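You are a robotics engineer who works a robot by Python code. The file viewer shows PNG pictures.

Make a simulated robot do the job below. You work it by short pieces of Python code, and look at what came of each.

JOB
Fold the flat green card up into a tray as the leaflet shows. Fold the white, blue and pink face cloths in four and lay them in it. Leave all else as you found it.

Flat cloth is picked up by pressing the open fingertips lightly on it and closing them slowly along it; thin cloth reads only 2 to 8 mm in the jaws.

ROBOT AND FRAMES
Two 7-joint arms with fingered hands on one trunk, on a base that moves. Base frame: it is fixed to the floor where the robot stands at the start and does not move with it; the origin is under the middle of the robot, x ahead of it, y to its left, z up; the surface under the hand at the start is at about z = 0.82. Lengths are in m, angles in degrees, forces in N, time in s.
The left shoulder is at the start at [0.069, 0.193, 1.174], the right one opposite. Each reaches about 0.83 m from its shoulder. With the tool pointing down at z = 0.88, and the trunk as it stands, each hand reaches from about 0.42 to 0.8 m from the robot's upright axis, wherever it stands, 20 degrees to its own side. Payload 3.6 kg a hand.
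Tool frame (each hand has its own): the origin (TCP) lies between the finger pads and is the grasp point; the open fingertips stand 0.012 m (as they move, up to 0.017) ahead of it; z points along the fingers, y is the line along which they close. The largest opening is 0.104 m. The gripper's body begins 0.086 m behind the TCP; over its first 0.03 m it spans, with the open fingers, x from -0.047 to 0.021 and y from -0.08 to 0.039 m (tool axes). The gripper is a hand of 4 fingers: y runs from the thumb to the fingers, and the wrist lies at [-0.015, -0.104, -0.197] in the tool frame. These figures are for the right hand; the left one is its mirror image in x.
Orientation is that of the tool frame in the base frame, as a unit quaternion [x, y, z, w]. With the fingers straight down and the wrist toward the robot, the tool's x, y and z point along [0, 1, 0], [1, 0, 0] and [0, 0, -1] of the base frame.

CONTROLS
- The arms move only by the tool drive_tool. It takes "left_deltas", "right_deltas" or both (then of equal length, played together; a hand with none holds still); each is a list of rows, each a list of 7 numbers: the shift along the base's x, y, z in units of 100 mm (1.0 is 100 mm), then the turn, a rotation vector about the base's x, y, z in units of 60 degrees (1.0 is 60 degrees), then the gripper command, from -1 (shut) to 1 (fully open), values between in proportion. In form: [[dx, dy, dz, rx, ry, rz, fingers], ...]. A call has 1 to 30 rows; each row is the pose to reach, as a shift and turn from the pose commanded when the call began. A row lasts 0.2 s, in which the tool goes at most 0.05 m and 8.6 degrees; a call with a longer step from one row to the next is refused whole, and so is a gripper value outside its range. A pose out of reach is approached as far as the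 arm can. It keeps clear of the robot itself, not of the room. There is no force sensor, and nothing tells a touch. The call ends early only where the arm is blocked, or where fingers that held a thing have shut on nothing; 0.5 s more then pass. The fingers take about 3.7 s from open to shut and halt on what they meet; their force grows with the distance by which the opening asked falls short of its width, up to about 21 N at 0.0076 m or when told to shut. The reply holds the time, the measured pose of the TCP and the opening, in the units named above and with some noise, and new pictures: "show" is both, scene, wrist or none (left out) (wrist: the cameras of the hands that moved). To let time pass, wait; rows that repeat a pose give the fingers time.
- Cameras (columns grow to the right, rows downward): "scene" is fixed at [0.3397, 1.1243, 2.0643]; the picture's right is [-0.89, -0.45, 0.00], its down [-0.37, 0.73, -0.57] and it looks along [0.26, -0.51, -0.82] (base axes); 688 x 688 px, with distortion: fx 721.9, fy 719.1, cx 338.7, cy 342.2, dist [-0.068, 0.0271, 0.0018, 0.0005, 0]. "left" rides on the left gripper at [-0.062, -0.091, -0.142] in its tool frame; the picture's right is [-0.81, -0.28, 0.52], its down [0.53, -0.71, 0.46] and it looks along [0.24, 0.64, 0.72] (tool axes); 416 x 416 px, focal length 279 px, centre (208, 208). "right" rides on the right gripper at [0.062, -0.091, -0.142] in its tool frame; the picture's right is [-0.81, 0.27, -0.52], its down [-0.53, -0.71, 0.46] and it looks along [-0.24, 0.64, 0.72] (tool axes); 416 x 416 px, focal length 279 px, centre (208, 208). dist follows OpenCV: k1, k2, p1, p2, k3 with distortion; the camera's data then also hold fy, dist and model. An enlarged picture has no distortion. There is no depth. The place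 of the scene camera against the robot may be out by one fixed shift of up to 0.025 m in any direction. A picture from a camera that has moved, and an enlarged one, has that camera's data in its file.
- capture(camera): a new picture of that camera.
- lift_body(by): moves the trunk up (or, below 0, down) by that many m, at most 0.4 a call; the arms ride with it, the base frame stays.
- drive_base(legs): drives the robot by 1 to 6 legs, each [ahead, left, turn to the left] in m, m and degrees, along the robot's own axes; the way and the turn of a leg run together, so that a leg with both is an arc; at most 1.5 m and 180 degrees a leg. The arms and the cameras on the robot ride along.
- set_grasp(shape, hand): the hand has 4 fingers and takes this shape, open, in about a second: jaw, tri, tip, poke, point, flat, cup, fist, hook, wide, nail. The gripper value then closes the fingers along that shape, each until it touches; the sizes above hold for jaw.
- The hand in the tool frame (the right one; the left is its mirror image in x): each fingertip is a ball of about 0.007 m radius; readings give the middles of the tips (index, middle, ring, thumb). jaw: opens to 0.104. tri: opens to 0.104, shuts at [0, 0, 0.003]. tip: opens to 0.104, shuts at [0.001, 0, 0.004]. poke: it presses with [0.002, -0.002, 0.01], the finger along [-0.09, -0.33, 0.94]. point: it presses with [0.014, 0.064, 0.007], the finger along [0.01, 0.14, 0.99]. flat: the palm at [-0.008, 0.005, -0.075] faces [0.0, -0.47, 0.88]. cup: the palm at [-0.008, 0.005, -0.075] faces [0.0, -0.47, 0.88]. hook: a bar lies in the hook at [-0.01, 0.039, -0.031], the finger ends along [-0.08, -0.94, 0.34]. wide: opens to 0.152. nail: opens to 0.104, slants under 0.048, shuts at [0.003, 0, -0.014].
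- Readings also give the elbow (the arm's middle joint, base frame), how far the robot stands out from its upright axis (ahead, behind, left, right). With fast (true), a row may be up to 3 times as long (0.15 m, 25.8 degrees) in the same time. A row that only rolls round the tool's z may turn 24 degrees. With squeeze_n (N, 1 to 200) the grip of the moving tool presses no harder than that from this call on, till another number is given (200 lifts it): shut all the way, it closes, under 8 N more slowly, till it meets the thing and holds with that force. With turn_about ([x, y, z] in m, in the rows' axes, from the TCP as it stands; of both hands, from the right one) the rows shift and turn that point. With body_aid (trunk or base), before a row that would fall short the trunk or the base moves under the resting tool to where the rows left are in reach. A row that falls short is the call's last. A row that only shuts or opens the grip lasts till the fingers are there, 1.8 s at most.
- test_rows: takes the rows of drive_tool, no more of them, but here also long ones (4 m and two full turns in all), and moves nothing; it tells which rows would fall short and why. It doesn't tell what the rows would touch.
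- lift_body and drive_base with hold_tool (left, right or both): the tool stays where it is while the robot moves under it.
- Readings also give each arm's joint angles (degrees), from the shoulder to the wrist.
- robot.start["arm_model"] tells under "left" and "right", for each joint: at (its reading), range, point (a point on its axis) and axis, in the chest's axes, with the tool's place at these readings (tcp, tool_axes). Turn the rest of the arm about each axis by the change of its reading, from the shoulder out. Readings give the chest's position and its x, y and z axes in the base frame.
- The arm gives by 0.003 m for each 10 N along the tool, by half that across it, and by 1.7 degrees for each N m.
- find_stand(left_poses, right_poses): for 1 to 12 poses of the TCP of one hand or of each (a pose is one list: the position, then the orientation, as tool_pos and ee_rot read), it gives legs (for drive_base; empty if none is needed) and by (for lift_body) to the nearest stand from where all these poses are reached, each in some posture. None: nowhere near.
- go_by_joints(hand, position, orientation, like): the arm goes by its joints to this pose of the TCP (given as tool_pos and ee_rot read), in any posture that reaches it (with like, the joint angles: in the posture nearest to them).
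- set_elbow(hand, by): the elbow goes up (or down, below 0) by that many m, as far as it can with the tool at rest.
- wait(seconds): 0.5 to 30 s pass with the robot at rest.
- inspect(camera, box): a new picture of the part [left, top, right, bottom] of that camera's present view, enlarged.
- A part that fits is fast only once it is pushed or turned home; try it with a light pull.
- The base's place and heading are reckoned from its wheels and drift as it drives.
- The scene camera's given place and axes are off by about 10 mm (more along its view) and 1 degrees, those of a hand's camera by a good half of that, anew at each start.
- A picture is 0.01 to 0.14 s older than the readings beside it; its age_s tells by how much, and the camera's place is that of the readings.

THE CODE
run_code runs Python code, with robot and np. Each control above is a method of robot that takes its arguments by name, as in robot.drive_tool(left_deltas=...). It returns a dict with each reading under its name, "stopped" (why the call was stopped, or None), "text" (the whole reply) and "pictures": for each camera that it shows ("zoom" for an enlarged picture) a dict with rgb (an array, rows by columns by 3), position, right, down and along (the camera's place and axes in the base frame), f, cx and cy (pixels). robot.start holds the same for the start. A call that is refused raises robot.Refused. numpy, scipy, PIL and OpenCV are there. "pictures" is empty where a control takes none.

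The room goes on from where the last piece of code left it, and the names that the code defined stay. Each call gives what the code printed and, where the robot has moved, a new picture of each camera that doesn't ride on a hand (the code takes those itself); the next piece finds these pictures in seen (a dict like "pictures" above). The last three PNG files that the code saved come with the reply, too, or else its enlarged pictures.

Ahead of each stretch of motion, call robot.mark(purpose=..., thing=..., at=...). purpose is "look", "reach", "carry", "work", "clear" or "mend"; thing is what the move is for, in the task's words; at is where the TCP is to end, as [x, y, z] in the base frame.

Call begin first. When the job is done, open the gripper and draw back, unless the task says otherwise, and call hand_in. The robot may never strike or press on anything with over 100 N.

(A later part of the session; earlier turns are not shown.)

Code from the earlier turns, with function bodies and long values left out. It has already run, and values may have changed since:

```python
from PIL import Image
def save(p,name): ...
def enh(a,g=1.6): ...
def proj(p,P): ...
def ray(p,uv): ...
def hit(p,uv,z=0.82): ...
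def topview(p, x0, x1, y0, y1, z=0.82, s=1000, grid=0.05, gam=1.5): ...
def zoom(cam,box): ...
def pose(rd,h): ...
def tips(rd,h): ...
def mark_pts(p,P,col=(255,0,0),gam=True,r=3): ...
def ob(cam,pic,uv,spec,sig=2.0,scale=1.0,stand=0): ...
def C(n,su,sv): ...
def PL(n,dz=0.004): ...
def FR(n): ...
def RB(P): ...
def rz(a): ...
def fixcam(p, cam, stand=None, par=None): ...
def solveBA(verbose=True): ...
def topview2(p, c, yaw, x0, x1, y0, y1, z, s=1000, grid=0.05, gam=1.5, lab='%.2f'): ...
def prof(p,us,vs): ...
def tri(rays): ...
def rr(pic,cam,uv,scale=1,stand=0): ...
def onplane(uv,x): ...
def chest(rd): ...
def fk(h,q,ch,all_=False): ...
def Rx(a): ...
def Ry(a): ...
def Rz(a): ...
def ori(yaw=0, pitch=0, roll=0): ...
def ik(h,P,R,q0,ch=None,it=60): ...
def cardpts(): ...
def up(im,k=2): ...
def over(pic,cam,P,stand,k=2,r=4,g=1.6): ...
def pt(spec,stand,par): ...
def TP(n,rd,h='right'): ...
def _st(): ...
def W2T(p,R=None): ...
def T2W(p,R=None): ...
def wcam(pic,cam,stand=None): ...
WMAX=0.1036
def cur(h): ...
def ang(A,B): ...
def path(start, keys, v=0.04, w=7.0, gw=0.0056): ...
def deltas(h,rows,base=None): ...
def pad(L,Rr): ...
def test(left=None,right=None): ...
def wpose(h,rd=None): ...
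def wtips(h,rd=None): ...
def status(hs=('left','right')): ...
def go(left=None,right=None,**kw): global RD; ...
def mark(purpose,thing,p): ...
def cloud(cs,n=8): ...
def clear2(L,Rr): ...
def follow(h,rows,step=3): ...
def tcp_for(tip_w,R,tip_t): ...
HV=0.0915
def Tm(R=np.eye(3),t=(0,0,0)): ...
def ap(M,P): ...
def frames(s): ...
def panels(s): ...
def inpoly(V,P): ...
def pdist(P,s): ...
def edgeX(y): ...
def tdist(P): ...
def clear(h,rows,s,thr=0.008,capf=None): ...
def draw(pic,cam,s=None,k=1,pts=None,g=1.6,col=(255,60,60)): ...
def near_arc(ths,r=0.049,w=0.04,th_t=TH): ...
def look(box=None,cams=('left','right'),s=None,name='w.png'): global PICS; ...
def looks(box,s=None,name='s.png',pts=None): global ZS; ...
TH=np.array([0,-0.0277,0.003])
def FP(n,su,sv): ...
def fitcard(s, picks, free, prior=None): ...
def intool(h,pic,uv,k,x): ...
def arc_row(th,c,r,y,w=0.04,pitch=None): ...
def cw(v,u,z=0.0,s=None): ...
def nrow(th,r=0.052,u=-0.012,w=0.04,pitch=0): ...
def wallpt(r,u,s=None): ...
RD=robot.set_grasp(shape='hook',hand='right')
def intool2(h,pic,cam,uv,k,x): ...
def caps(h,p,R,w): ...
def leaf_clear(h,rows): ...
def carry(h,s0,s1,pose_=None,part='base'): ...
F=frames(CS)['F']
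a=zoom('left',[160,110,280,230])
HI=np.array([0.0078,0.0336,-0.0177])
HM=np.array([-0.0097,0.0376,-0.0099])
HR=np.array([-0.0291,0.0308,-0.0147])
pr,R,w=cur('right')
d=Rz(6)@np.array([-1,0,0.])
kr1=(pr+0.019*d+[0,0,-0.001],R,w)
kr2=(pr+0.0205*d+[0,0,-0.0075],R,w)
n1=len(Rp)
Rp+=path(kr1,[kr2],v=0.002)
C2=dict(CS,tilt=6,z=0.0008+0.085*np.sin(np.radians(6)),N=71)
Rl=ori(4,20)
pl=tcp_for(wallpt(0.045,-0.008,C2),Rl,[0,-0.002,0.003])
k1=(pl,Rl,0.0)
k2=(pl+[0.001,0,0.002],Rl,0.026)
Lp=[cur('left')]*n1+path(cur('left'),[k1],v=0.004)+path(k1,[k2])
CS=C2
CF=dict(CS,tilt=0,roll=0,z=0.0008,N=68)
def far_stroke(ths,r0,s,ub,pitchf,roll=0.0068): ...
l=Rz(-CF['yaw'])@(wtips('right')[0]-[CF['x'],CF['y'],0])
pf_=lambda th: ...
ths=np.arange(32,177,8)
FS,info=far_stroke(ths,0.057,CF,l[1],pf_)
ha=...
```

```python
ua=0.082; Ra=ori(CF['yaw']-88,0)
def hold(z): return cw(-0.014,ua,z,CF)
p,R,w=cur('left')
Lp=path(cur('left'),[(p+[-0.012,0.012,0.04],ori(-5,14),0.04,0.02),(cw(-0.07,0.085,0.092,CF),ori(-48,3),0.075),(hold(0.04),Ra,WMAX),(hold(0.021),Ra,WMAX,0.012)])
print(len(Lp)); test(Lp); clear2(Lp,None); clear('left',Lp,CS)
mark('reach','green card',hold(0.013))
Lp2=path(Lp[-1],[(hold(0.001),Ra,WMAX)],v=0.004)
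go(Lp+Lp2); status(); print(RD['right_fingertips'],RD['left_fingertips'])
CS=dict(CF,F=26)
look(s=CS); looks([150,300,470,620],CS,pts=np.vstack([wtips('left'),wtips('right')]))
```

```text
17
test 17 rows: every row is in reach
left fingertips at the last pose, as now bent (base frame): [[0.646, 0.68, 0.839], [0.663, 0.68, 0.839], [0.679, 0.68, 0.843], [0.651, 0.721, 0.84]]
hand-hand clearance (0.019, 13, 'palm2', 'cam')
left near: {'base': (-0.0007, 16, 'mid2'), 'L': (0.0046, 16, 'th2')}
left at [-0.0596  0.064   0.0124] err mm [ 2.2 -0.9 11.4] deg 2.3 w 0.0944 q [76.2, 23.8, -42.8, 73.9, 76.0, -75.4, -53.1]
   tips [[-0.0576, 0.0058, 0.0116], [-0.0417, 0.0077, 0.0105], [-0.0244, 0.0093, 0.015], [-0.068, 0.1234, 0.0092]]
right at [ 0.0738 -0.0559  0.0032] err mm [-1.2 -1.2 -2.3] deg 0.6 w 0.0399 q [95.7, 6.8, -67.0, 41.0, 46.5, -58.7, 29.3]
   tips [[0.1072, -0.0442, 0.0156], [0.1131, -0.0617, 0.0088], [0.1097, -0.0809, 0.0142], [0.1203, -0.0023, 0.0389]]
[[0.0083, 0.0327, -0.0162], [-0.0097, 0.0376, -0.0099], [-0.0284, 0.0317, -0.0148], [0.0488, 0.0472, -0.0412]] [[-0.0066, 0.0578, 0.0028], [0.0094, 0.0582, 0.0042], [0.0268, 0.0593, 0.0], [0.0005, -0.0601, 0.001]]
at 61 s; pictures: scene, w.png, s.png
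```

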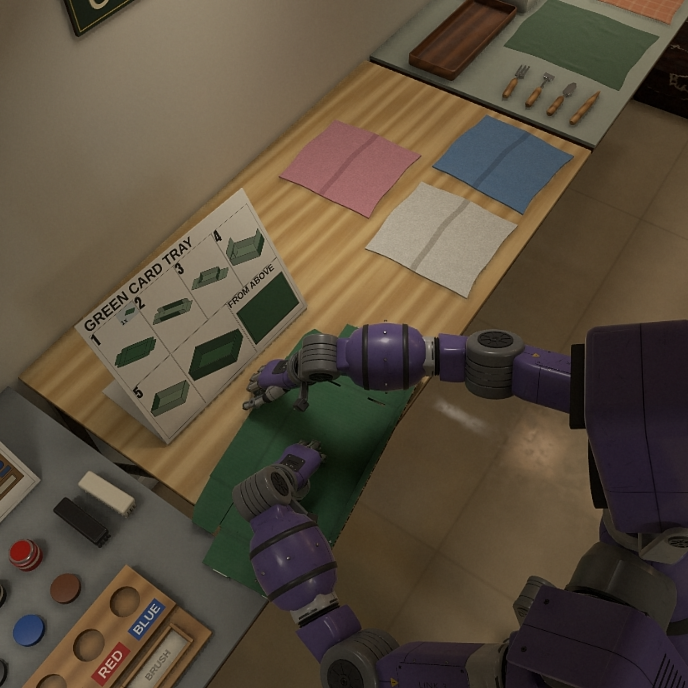

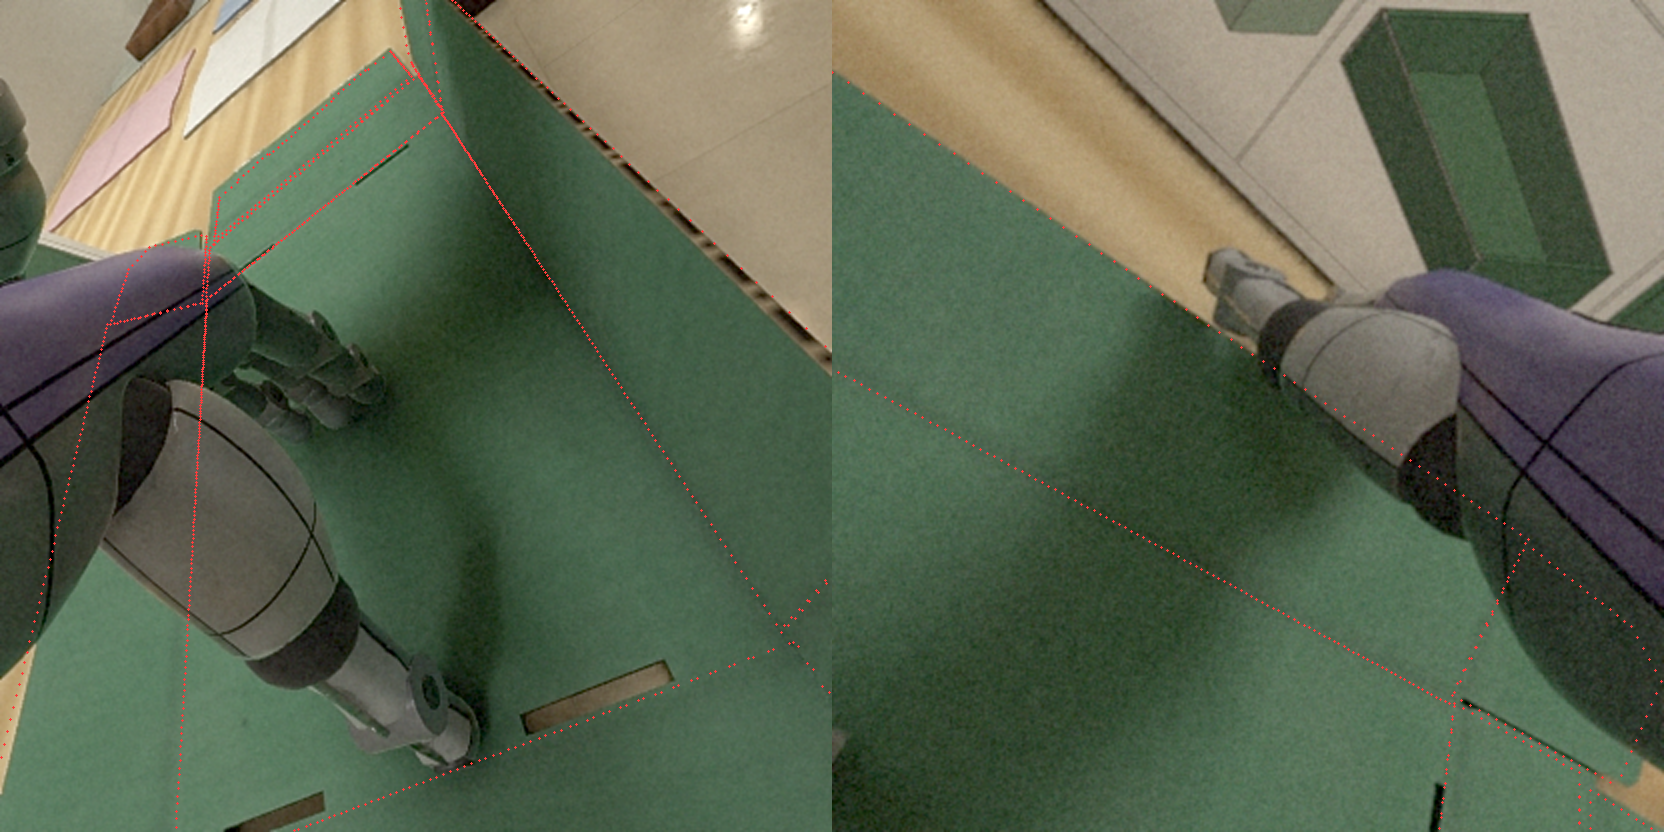

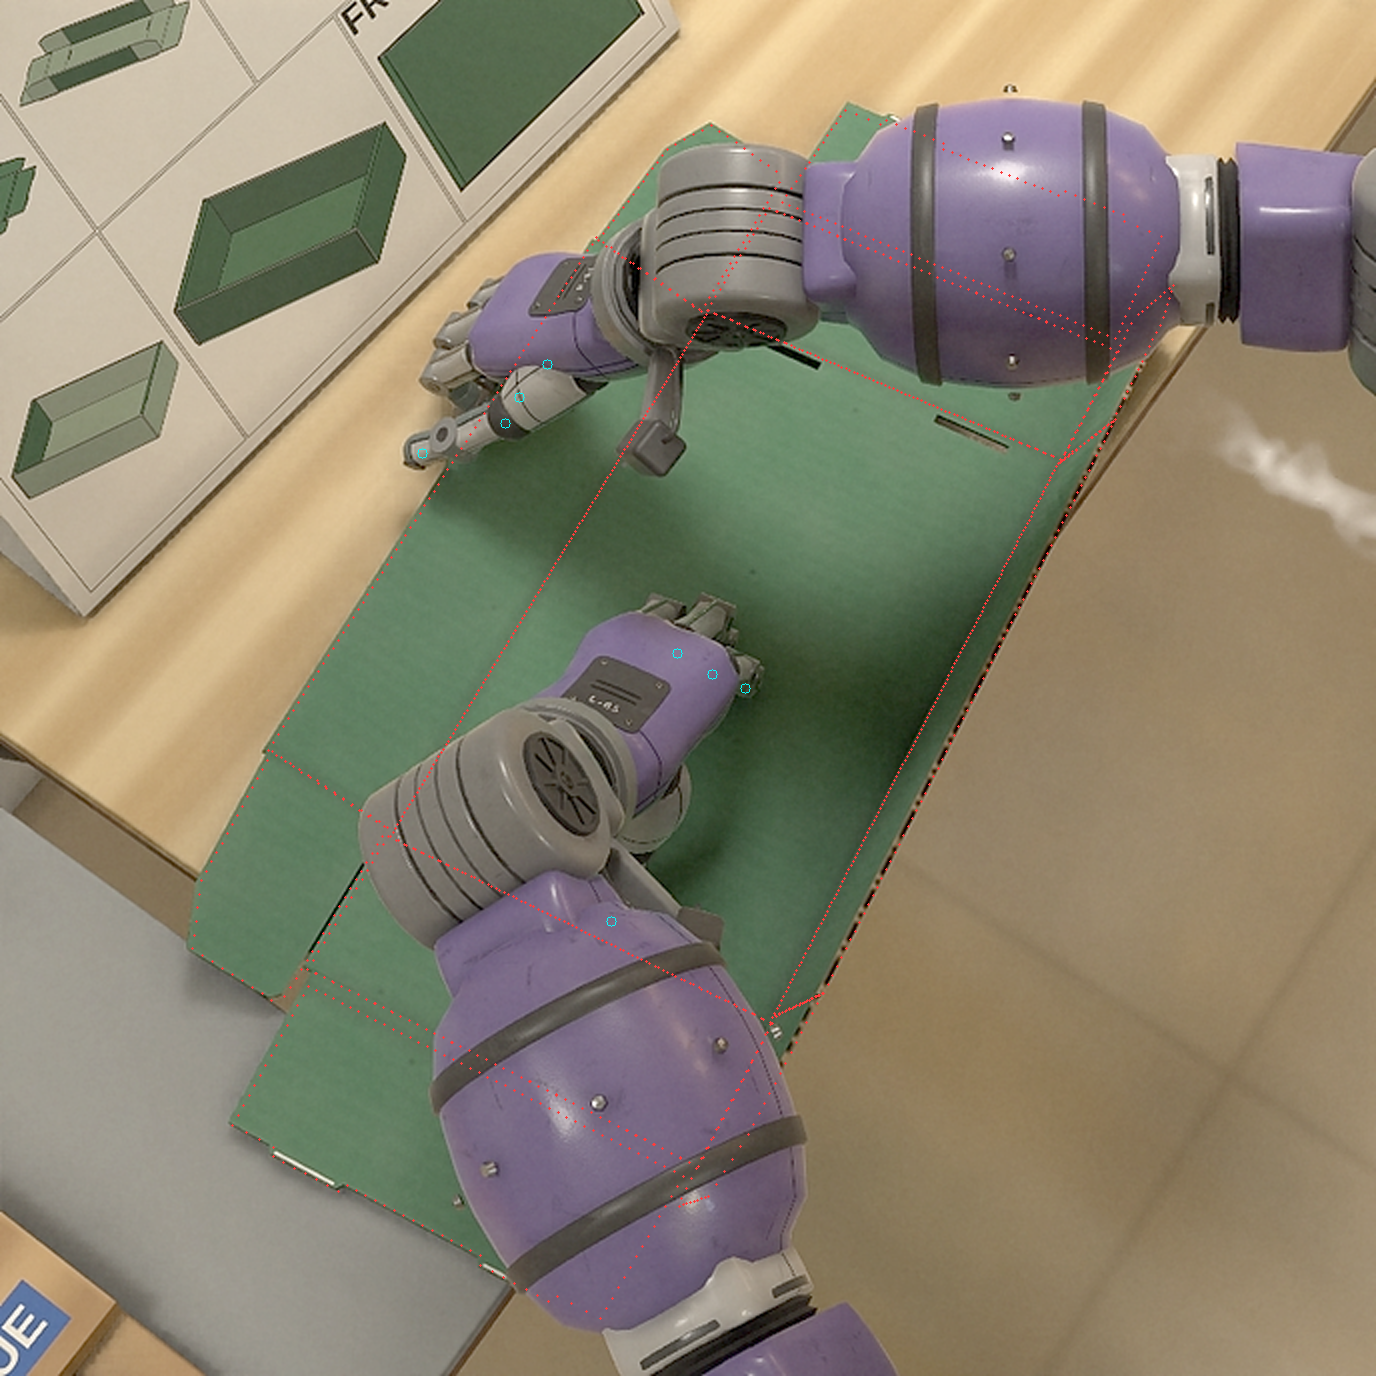

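```python
CF.update(x=-0.0385)
ths=np.arange(33,90,7); FS,info=far_stroke(ths,0.0565,CF,-0.045,pf_); print(info)
mark('work','green card far long wall',FS[-1][0])
go(None,FS); status(); print(RD['right_fingertips'],RD['left_fingertips'])
CS=dict(CF,F=86)
look(s=CS); looks([150,300,470,620],CS,pts=np.vstack([wtips('left'),wtips('right')]))
```

```text
[(33, 0, np.float64(0.056)), (40, 0, np.float64(0.056)), (47, 2, np.float64(0.051)), (54, 2, np.float64(0.05)), (61, 2, np.float64(0.05)), (68, 2, np.float64(0.049)), (75, 2, np.float64(0.048)), (82, 2, np.float64(0.048)), (89, 2, np.float64(0.048))]
left at [-0.061   0.0628  0.0102] err mm [ 0.8 -2.   9.2] deg 1.3 w 0.0924 q [76.8, 23.3, -43.5, 72.9, 75.9, -76.3, -53.5]
   tips [[-0.0598, 0.0046, 0.0085], [-0.043, 0.0022, 0.0089], [-0.0265, 0.0077, 0.0116], [-0.0689, 0.1188, 0.0079]]
right at [ 0.0374 -0.0615  0.0348] err mm [ 1.  -1.2  1.6] deg 0.4 w 0.0399 q [90.9, 20.7, -67.3, 72.9, 37.2, -65.1, 44.7]
   tips [[0.0689, -0.0499, 0.0514], [0.0757, -0.0672, 0.0451], [0.0713, -0.0858, 0.051], [0.0786, -0.0082, 0.0768]]
[[0.0083, 0.0327, -0.0162], [-0.0097, 0.0376, -0.0099], [-0.0277, 0.0312, -0.016], [0.0488, 0.0472, -0.0412]] [[-0.0066, 0.0578, 0.0028], [0.0097, 0.0625, 0.0026], [0.0268, 0.0593, 0.0], [-0.0003, -0.0566, 0.0012]]
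at 65 s; pictures: scene, w.png, s.png
```

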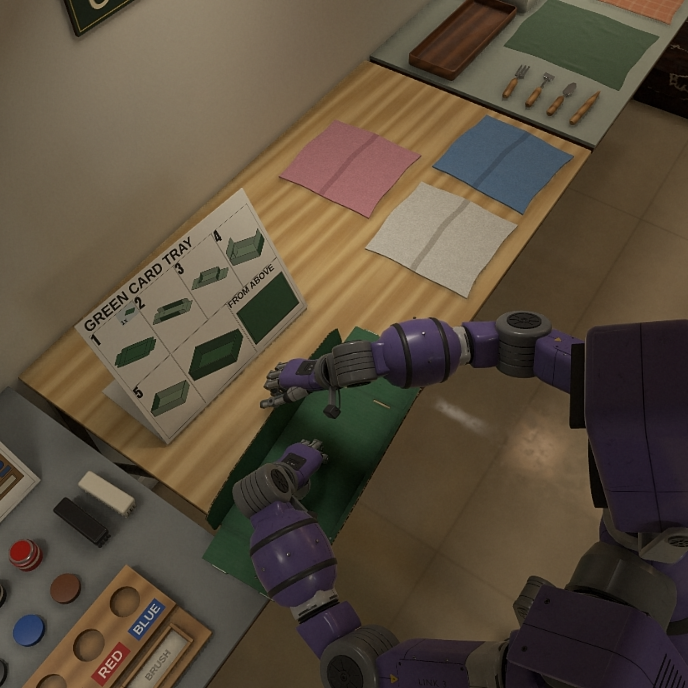

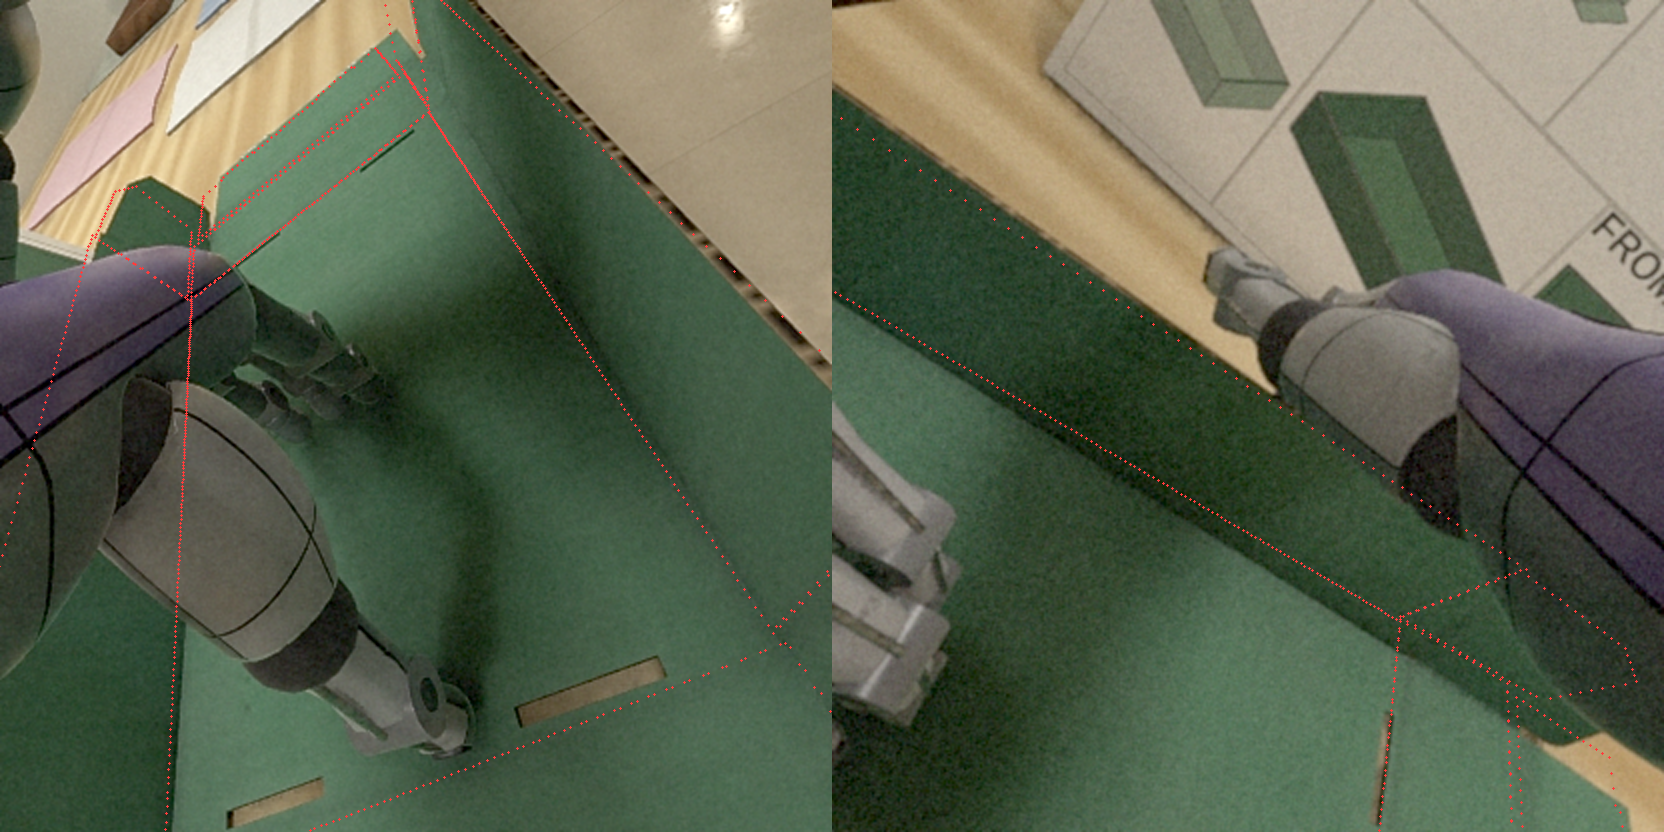

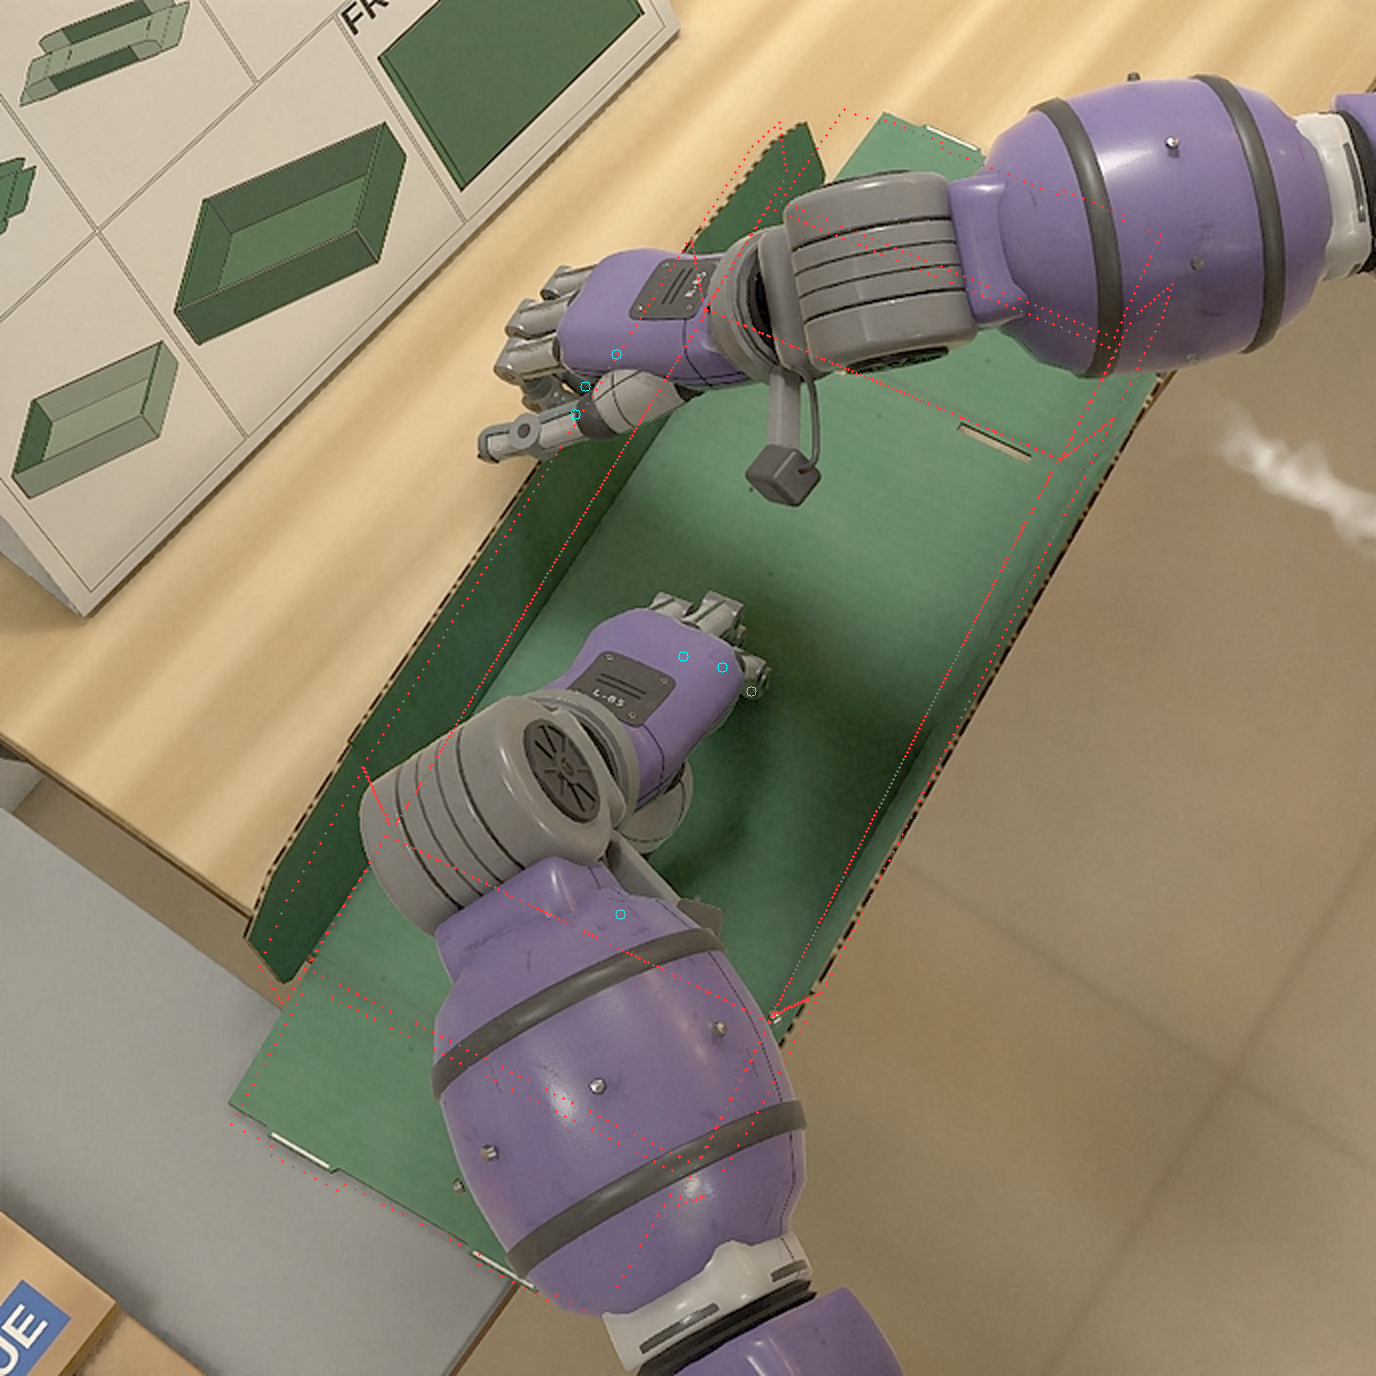

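```python
pk=[(ZS,'scene',2,[((350,744),'wall',1,1),((229,1103),'inner',1,1),((883,113),'inner',-1,1),((246,935),'ear2',1,1),((806,123),'ear2',-1,1),((961,422),'s_oi',-1,-1),((1032,455),'s_oo',-1,-1)]),
 (PICS['left'],'left',2,[((515,707),'s_ii',1,-1),((658,655),'s_io',1,-1),((667,676),'s_oo',1,-1),((226,813),'s_io',1,1),((322,777),'s_ii',1,1),((398,30),'inner',-1,-1),((150,177),'ear2',-1,1)])]
CS=fitcard(CS,pk,['x','y','yaw','F'])
F=frames(CS)['F']; print('tips in far wall',((wtips('right')-F[:3,3])@F[:3,:3]).round(4))
F=frames(CS)['base']; print('left tips in base',((wtips('left')-F[:3,3])@F[:3,:3]).round(4))
```

```text
{'x': (-0.0457, 0.0002), 'y': (-0.0176, 0.0002), 'yaw': (3.6, 0.1), 'F': (75.4, 0.6)}
res mm [0.5 1.4 1.2 2.7 1.8 1.3 1.5 0.7 0.6 1.1 1.2 0.7 0.6 1.7]
tips in far wall [[ 0.0542 -0.0394 -0.0074]
 [ 0.0496 -0.0571 -0.0146]
 [ 0.0539 -0.0754 -0.0076]
 [ 0.0819  0.0016 -0.0129]]
left tips in base [[-0.0127  0.023   0.0077]
 [ 0.0039  0.0195  0.0081]
 [ 0.0207  0.024   0.0108]
 [-0.0146  0.1376  0.0071]]
at 65 s; pictures: none, as the robot has not moved
```

```python
HI=np.array([0.0083,0.0327,-0.0162]); HR=np.array([-0.0277,0.0312,-0.016])
CF=dict(CS); ths=np.r_[77,np.arange(84,141,7)]; FS,info=far_stroke(ths,0.0535,dict(CF,x=CF['x']-0.001),-0.040,lambda th: np.interp(th,[77,150,180],[0.5,10,10]),roll=0.008); print(info)
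FS=FS[1:]; clear2(None,FS)
mark('work','green card far long wall',FS[-1][0])
go(None,FS); status(); print(RD['right_fingertips'],RD['left_fingertips'])
CS=dict(CF,F=135)
look(s=CS); looks([150,300,470,620],CS,pts=np.vstack([wtips('left'),wtips('right')]))
```

```text
[(77, 2, np.float64(0.053)), (84, 2, np.float64(0.052)), (91, 2, np.float64(0.052)), (98, 2, np.float64(0.051)), (105, 2, np.float64(0.05)), (112, 2, np.float64(0.049)), (119, 2, np.float64(0.049)), (126, 2, np.float64(0.048)), (133, 2, np.float64(0.047)), (140, 2, np.float64(0.047))]
hand-hand clearance (0.036, 8, 'mid0', 'th0')
left at [-0.0608  0.061   0.0107] err mm [ 1.  -3.8  9.7] deg 1.7 w 0.0934 q [76.6, 23.2, -43.3, 72.8, 76.1, -76.0, -53.6]
   tips [[-0.0595, 0.0028, 0.0095], [-0.0419, 0.0044, 0.0084], [-0.0262, 0.006, 0.0126], [-0.0696, 0.1182, 0.0081]]
right at [-0.0094 -0.064   0.0217] err mm [ 1.9 -0.3  5.3] deg 0.7 w 0.0399 q [83.4, 28.8, -70.1, 92.9, 21.2, -67.0, 61.1]
   tips [[0.0195, -0.0548, 0.0437], [0.0267, -0.0712, 0.0375], [0.0207, -0.0897, 0.0425], [0.0271, -0.0126, 0.0699]]
[[0.0072, 0.0326, -0.017], [-0.0097, 0.0376, -0.0099], [-0.0277, 0.0312, -0.016], [0.0488, 0.0472, -0.0412]] [[-0.0066, 0.0578, 0.0028], [0.011, 0.0586, 0.004], [0.0268, 0.0593, 0.0], [-0.0009, -0.0579, 0.001]]
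at 68 s; pictures: scene, w.png, s.png
```

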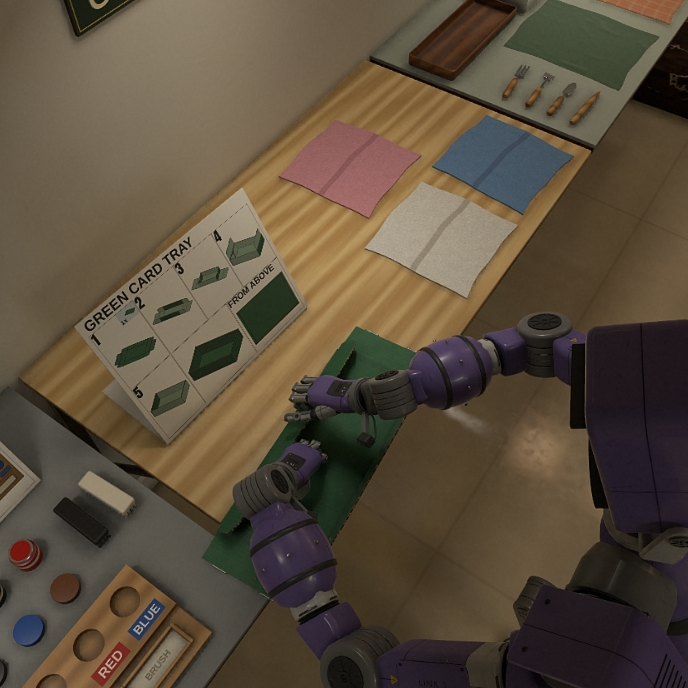

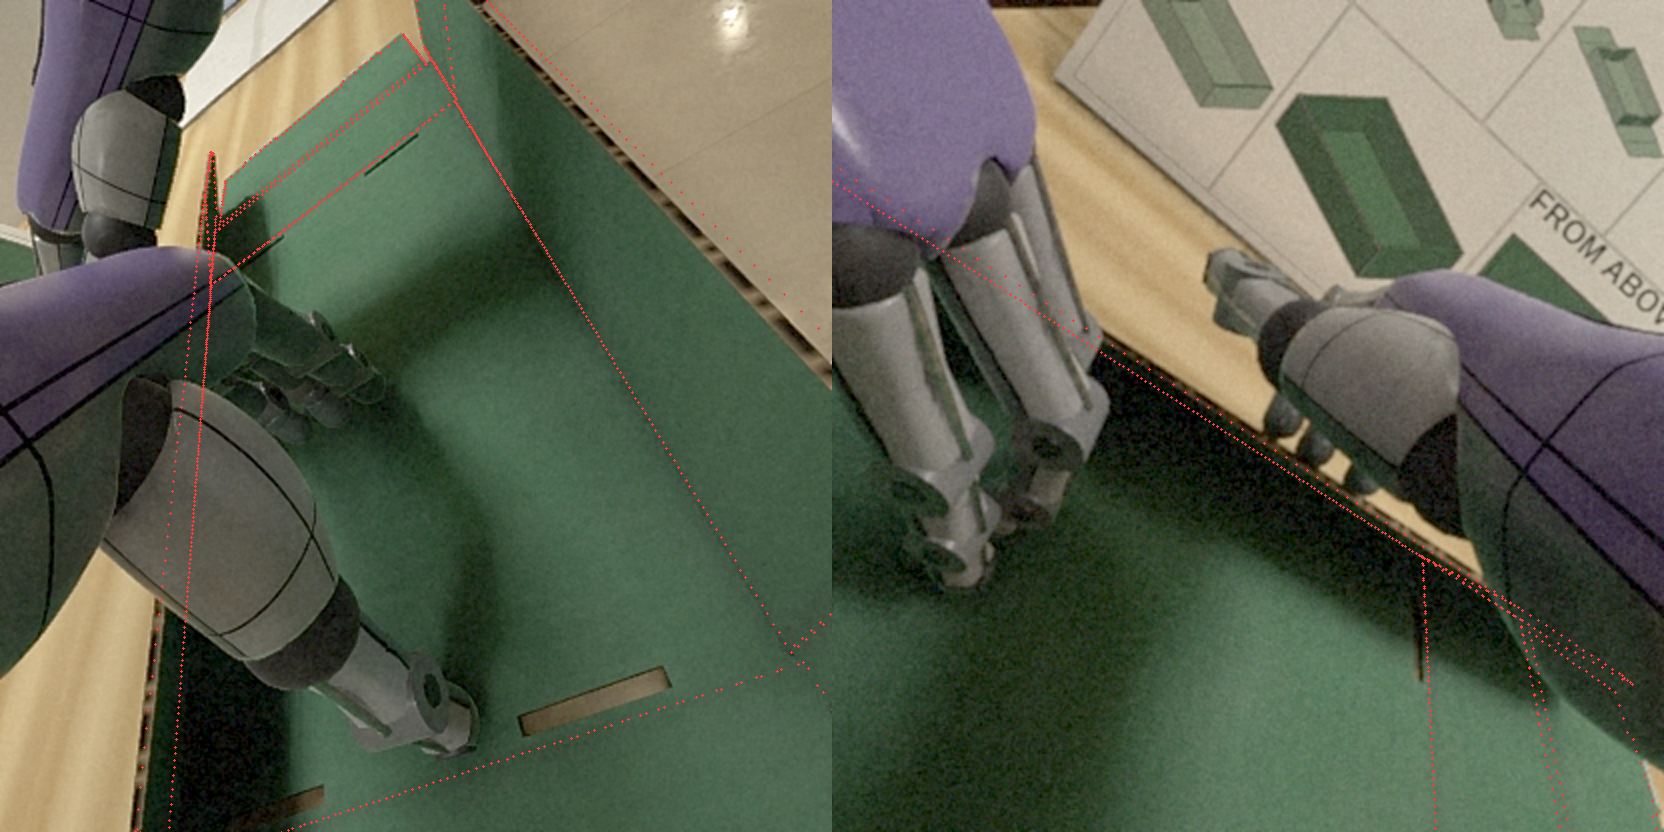

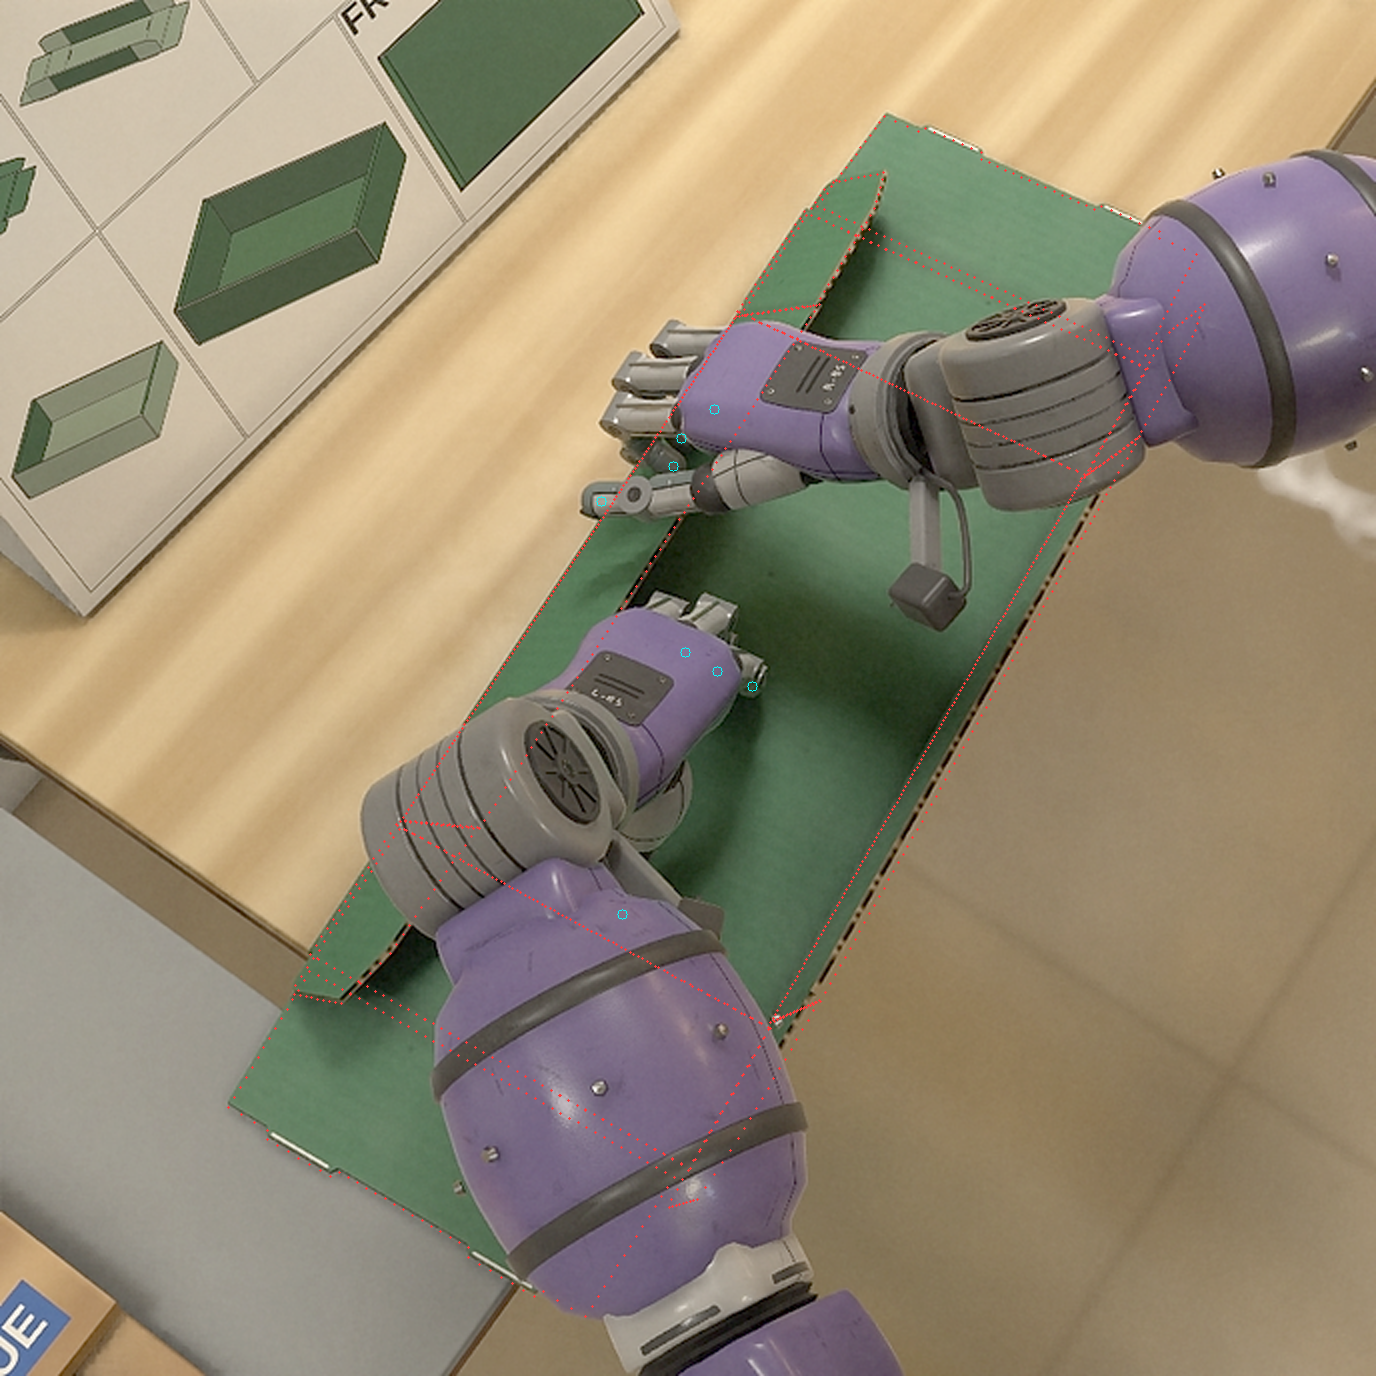

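```python
CF=dict(CS,N=70); 
ths=np.r_[140,np.arange(147,183,5.)]; FS,info=far_stroke(ths,0.047,dict(CF,x=CF['x']-0.001),-0.040,lambda th: np.interp(th,[77,150,180],[0.5,10,10]),roll=0.007); print(info)
FS=FS[1:]
def near_stroke(ths,r0,s,u,pitchf,yaw,w=0.04,roll=0.007):
    rows=[]; r=r0; prev=None
    for th in ths:
        t=np.radians(th); pit=pitchf(th); R=ori(s['yaw']+yaw,pit)
        if prev is not None: r-=roll*np.radians((th-prev[0])+(pit-prev[1]))
        prev=(th,pit); rows.append((tcp_for(cw(-HV-r*np.cos(t)-0.0083*np.sin(t),u,0.0008+r*np.sin(t)-0.0083*np.cos(t),s),R,TH),R,w))
    return rows,r
pn=lambda th: np.interp(th,[60,170],[22,4])
thn=np.r_[56,np.arange(64,185,8)]; NS,re=near_stroke(thn,0.056,CF,0.085,pn,-28); print(re)
clear2(NS,[FS[-1]]); clear('left',NS[2:],[dict(CF,F=177,N=min(t,178)) for t in thn[2:]]); clear('right',[FS[-1]],dict(CF,F=177,N=95))
p,R,w=cur('left'); pre=NS[0]
Lp=path(cur('left'),[(p+[0,0.003,0.035],R,w,0.012),(cw(-0.045,0.095,0.085),ori(-65,5),0.085),(pre[0]+[0,0,0.035],ori(-30,18),0.048),(pre[0],pre[1],0.04,0.012)])
Lp=[cur('left')]*2+Lp; Rp=FS[:2]+[FS[1]]*3+FS[2:]
print(len(Lp),len(Rp)); test(Lp,Rp); clear2(Lp,Rp); clear('left',Lp[5:],dict(CF,F=160))
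```

```text
[(140, 2, np.float64(0.048)), (147, 1, np.float64(0.038)), (152, 1, np.float64(0.038)), (157, 1, np.float64(0.038)), (162, 1, np.float64(0.037)), (167, 1, np.float64(0.037)), (172, 1, np.float64(0.037)), (177, 1, np.float64(0.036)), (182, 1, np.float64(0.036))]
0.04256096475964363
hand-hand clearance (0.02, 0, 'index0', 'cam')
left near: {'N': (-0.0045, 14, 'th2'), 'base': (-0.003, 14, 'th2'), 'table': (-0.0014, 14, 'th2')}
right near: {'base': (-0.0035, 0, 'mid2'), 'F': (-0.0053, 0, 'mid2'), 'table': (-0.0019, 0, 'mid2')}
18 11
test 18 rows: every row is in reach
left fingertips at the last pose, as now bent (base frame): [[0.598, 0.661, 0.896], [0.607, 0.676, 0.896], [0.615, 0.69, 0.9], [0.511, 0.718, 0.855]]
right fingertips at the last pose, as now bent (base frame): [[0.705, 0.574, 0.835], [0.71, 0.556, 0.829], [0.702, 0.538, 0.834], [0.717, 0.615, 0.861]]
hand-hand clearance (0.014, 14, 'index1', 'cam')
left near: {}
at 70 s; pictures: scene
```

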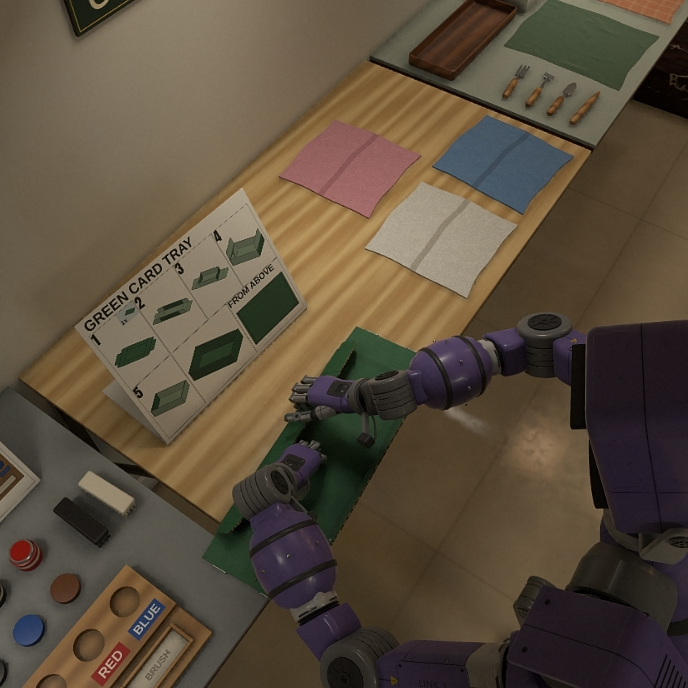

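```python
NS,re=near_stroke(thn,0.056,CF,0.098,pn,-26); pre=NS[0]
Lp=path(cur('left'),[(p+[0,0.005,0.035],R,w,0.012),(cw(-0.045,0.115,0.085),ori(-62,5),0.085),(pre[0]+[0,0.003,0.035],ori(-28,18),0.048),(pre[0],pre[1],0.04,0.012)])
Lp=[cur('left')]*2+Lp; clear2(Lp,Rp); clear('left',Lp[5:],dict(CF,F=160,N=73))
mark('work','green card far long wall',FS[-1][0])
go(Lp,Rp); status(); print(RD['right_fingertips'],RD['left_fingertips'])
CS=dict(CF,F=172)
look(s=CS); looks([150,300,470,620],CS,pts=np.vstack([wtips('left'),wtips('right')]))
```

```text
hand-hand clearance (0.02, 4, 'mid0', 'th0')
left near: {}
left at [-0.1584  0.0623  0.0561] err mm [ 0.2 -0.5  0.4] deg 0.4 w 0.0558 q [38.9, 32.6, -35.1, 132.7, 7.6, -65.8, 31.0]
   tips [[-0.1127, 0.0368, 0.0725], [-0.1307, 0.0632, 0.0622], [-0.1194, 0.0751, 0.0693], [-0.1806, 0.0716, 0.0426]]
right at [-0.0229 -0.0649 -0.0055] err mm [ 1.2 -0.4  3.3] deg 0.3 w 0.0396 q [79.3, 29.5, -70.8, 94.2, 16.1, -65.5, 64.4]
   tips [[0.0057, -0.0561, 0.017], [0.0121, -0.0722, 0.0117], [0.0066, -0.091, 0.0156], [0.0151, -0.0147, 0.0444]]
[[0.0072, 0.0326, -0.017], [-0.0093, 0.037, -0.0109], [-0.0277, 0.0312, -0.016], [0.0481, 0.0491, -0.0417]] [[-0.0061, 0.0543, 0.004], [0.0114, 0.0257, 0.0038], [0.0267, 0.0338, -0.0006], [0.0001, -0.0274, 0.0036]]
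at 75 s; pictures: scene, w.png, s.png
```

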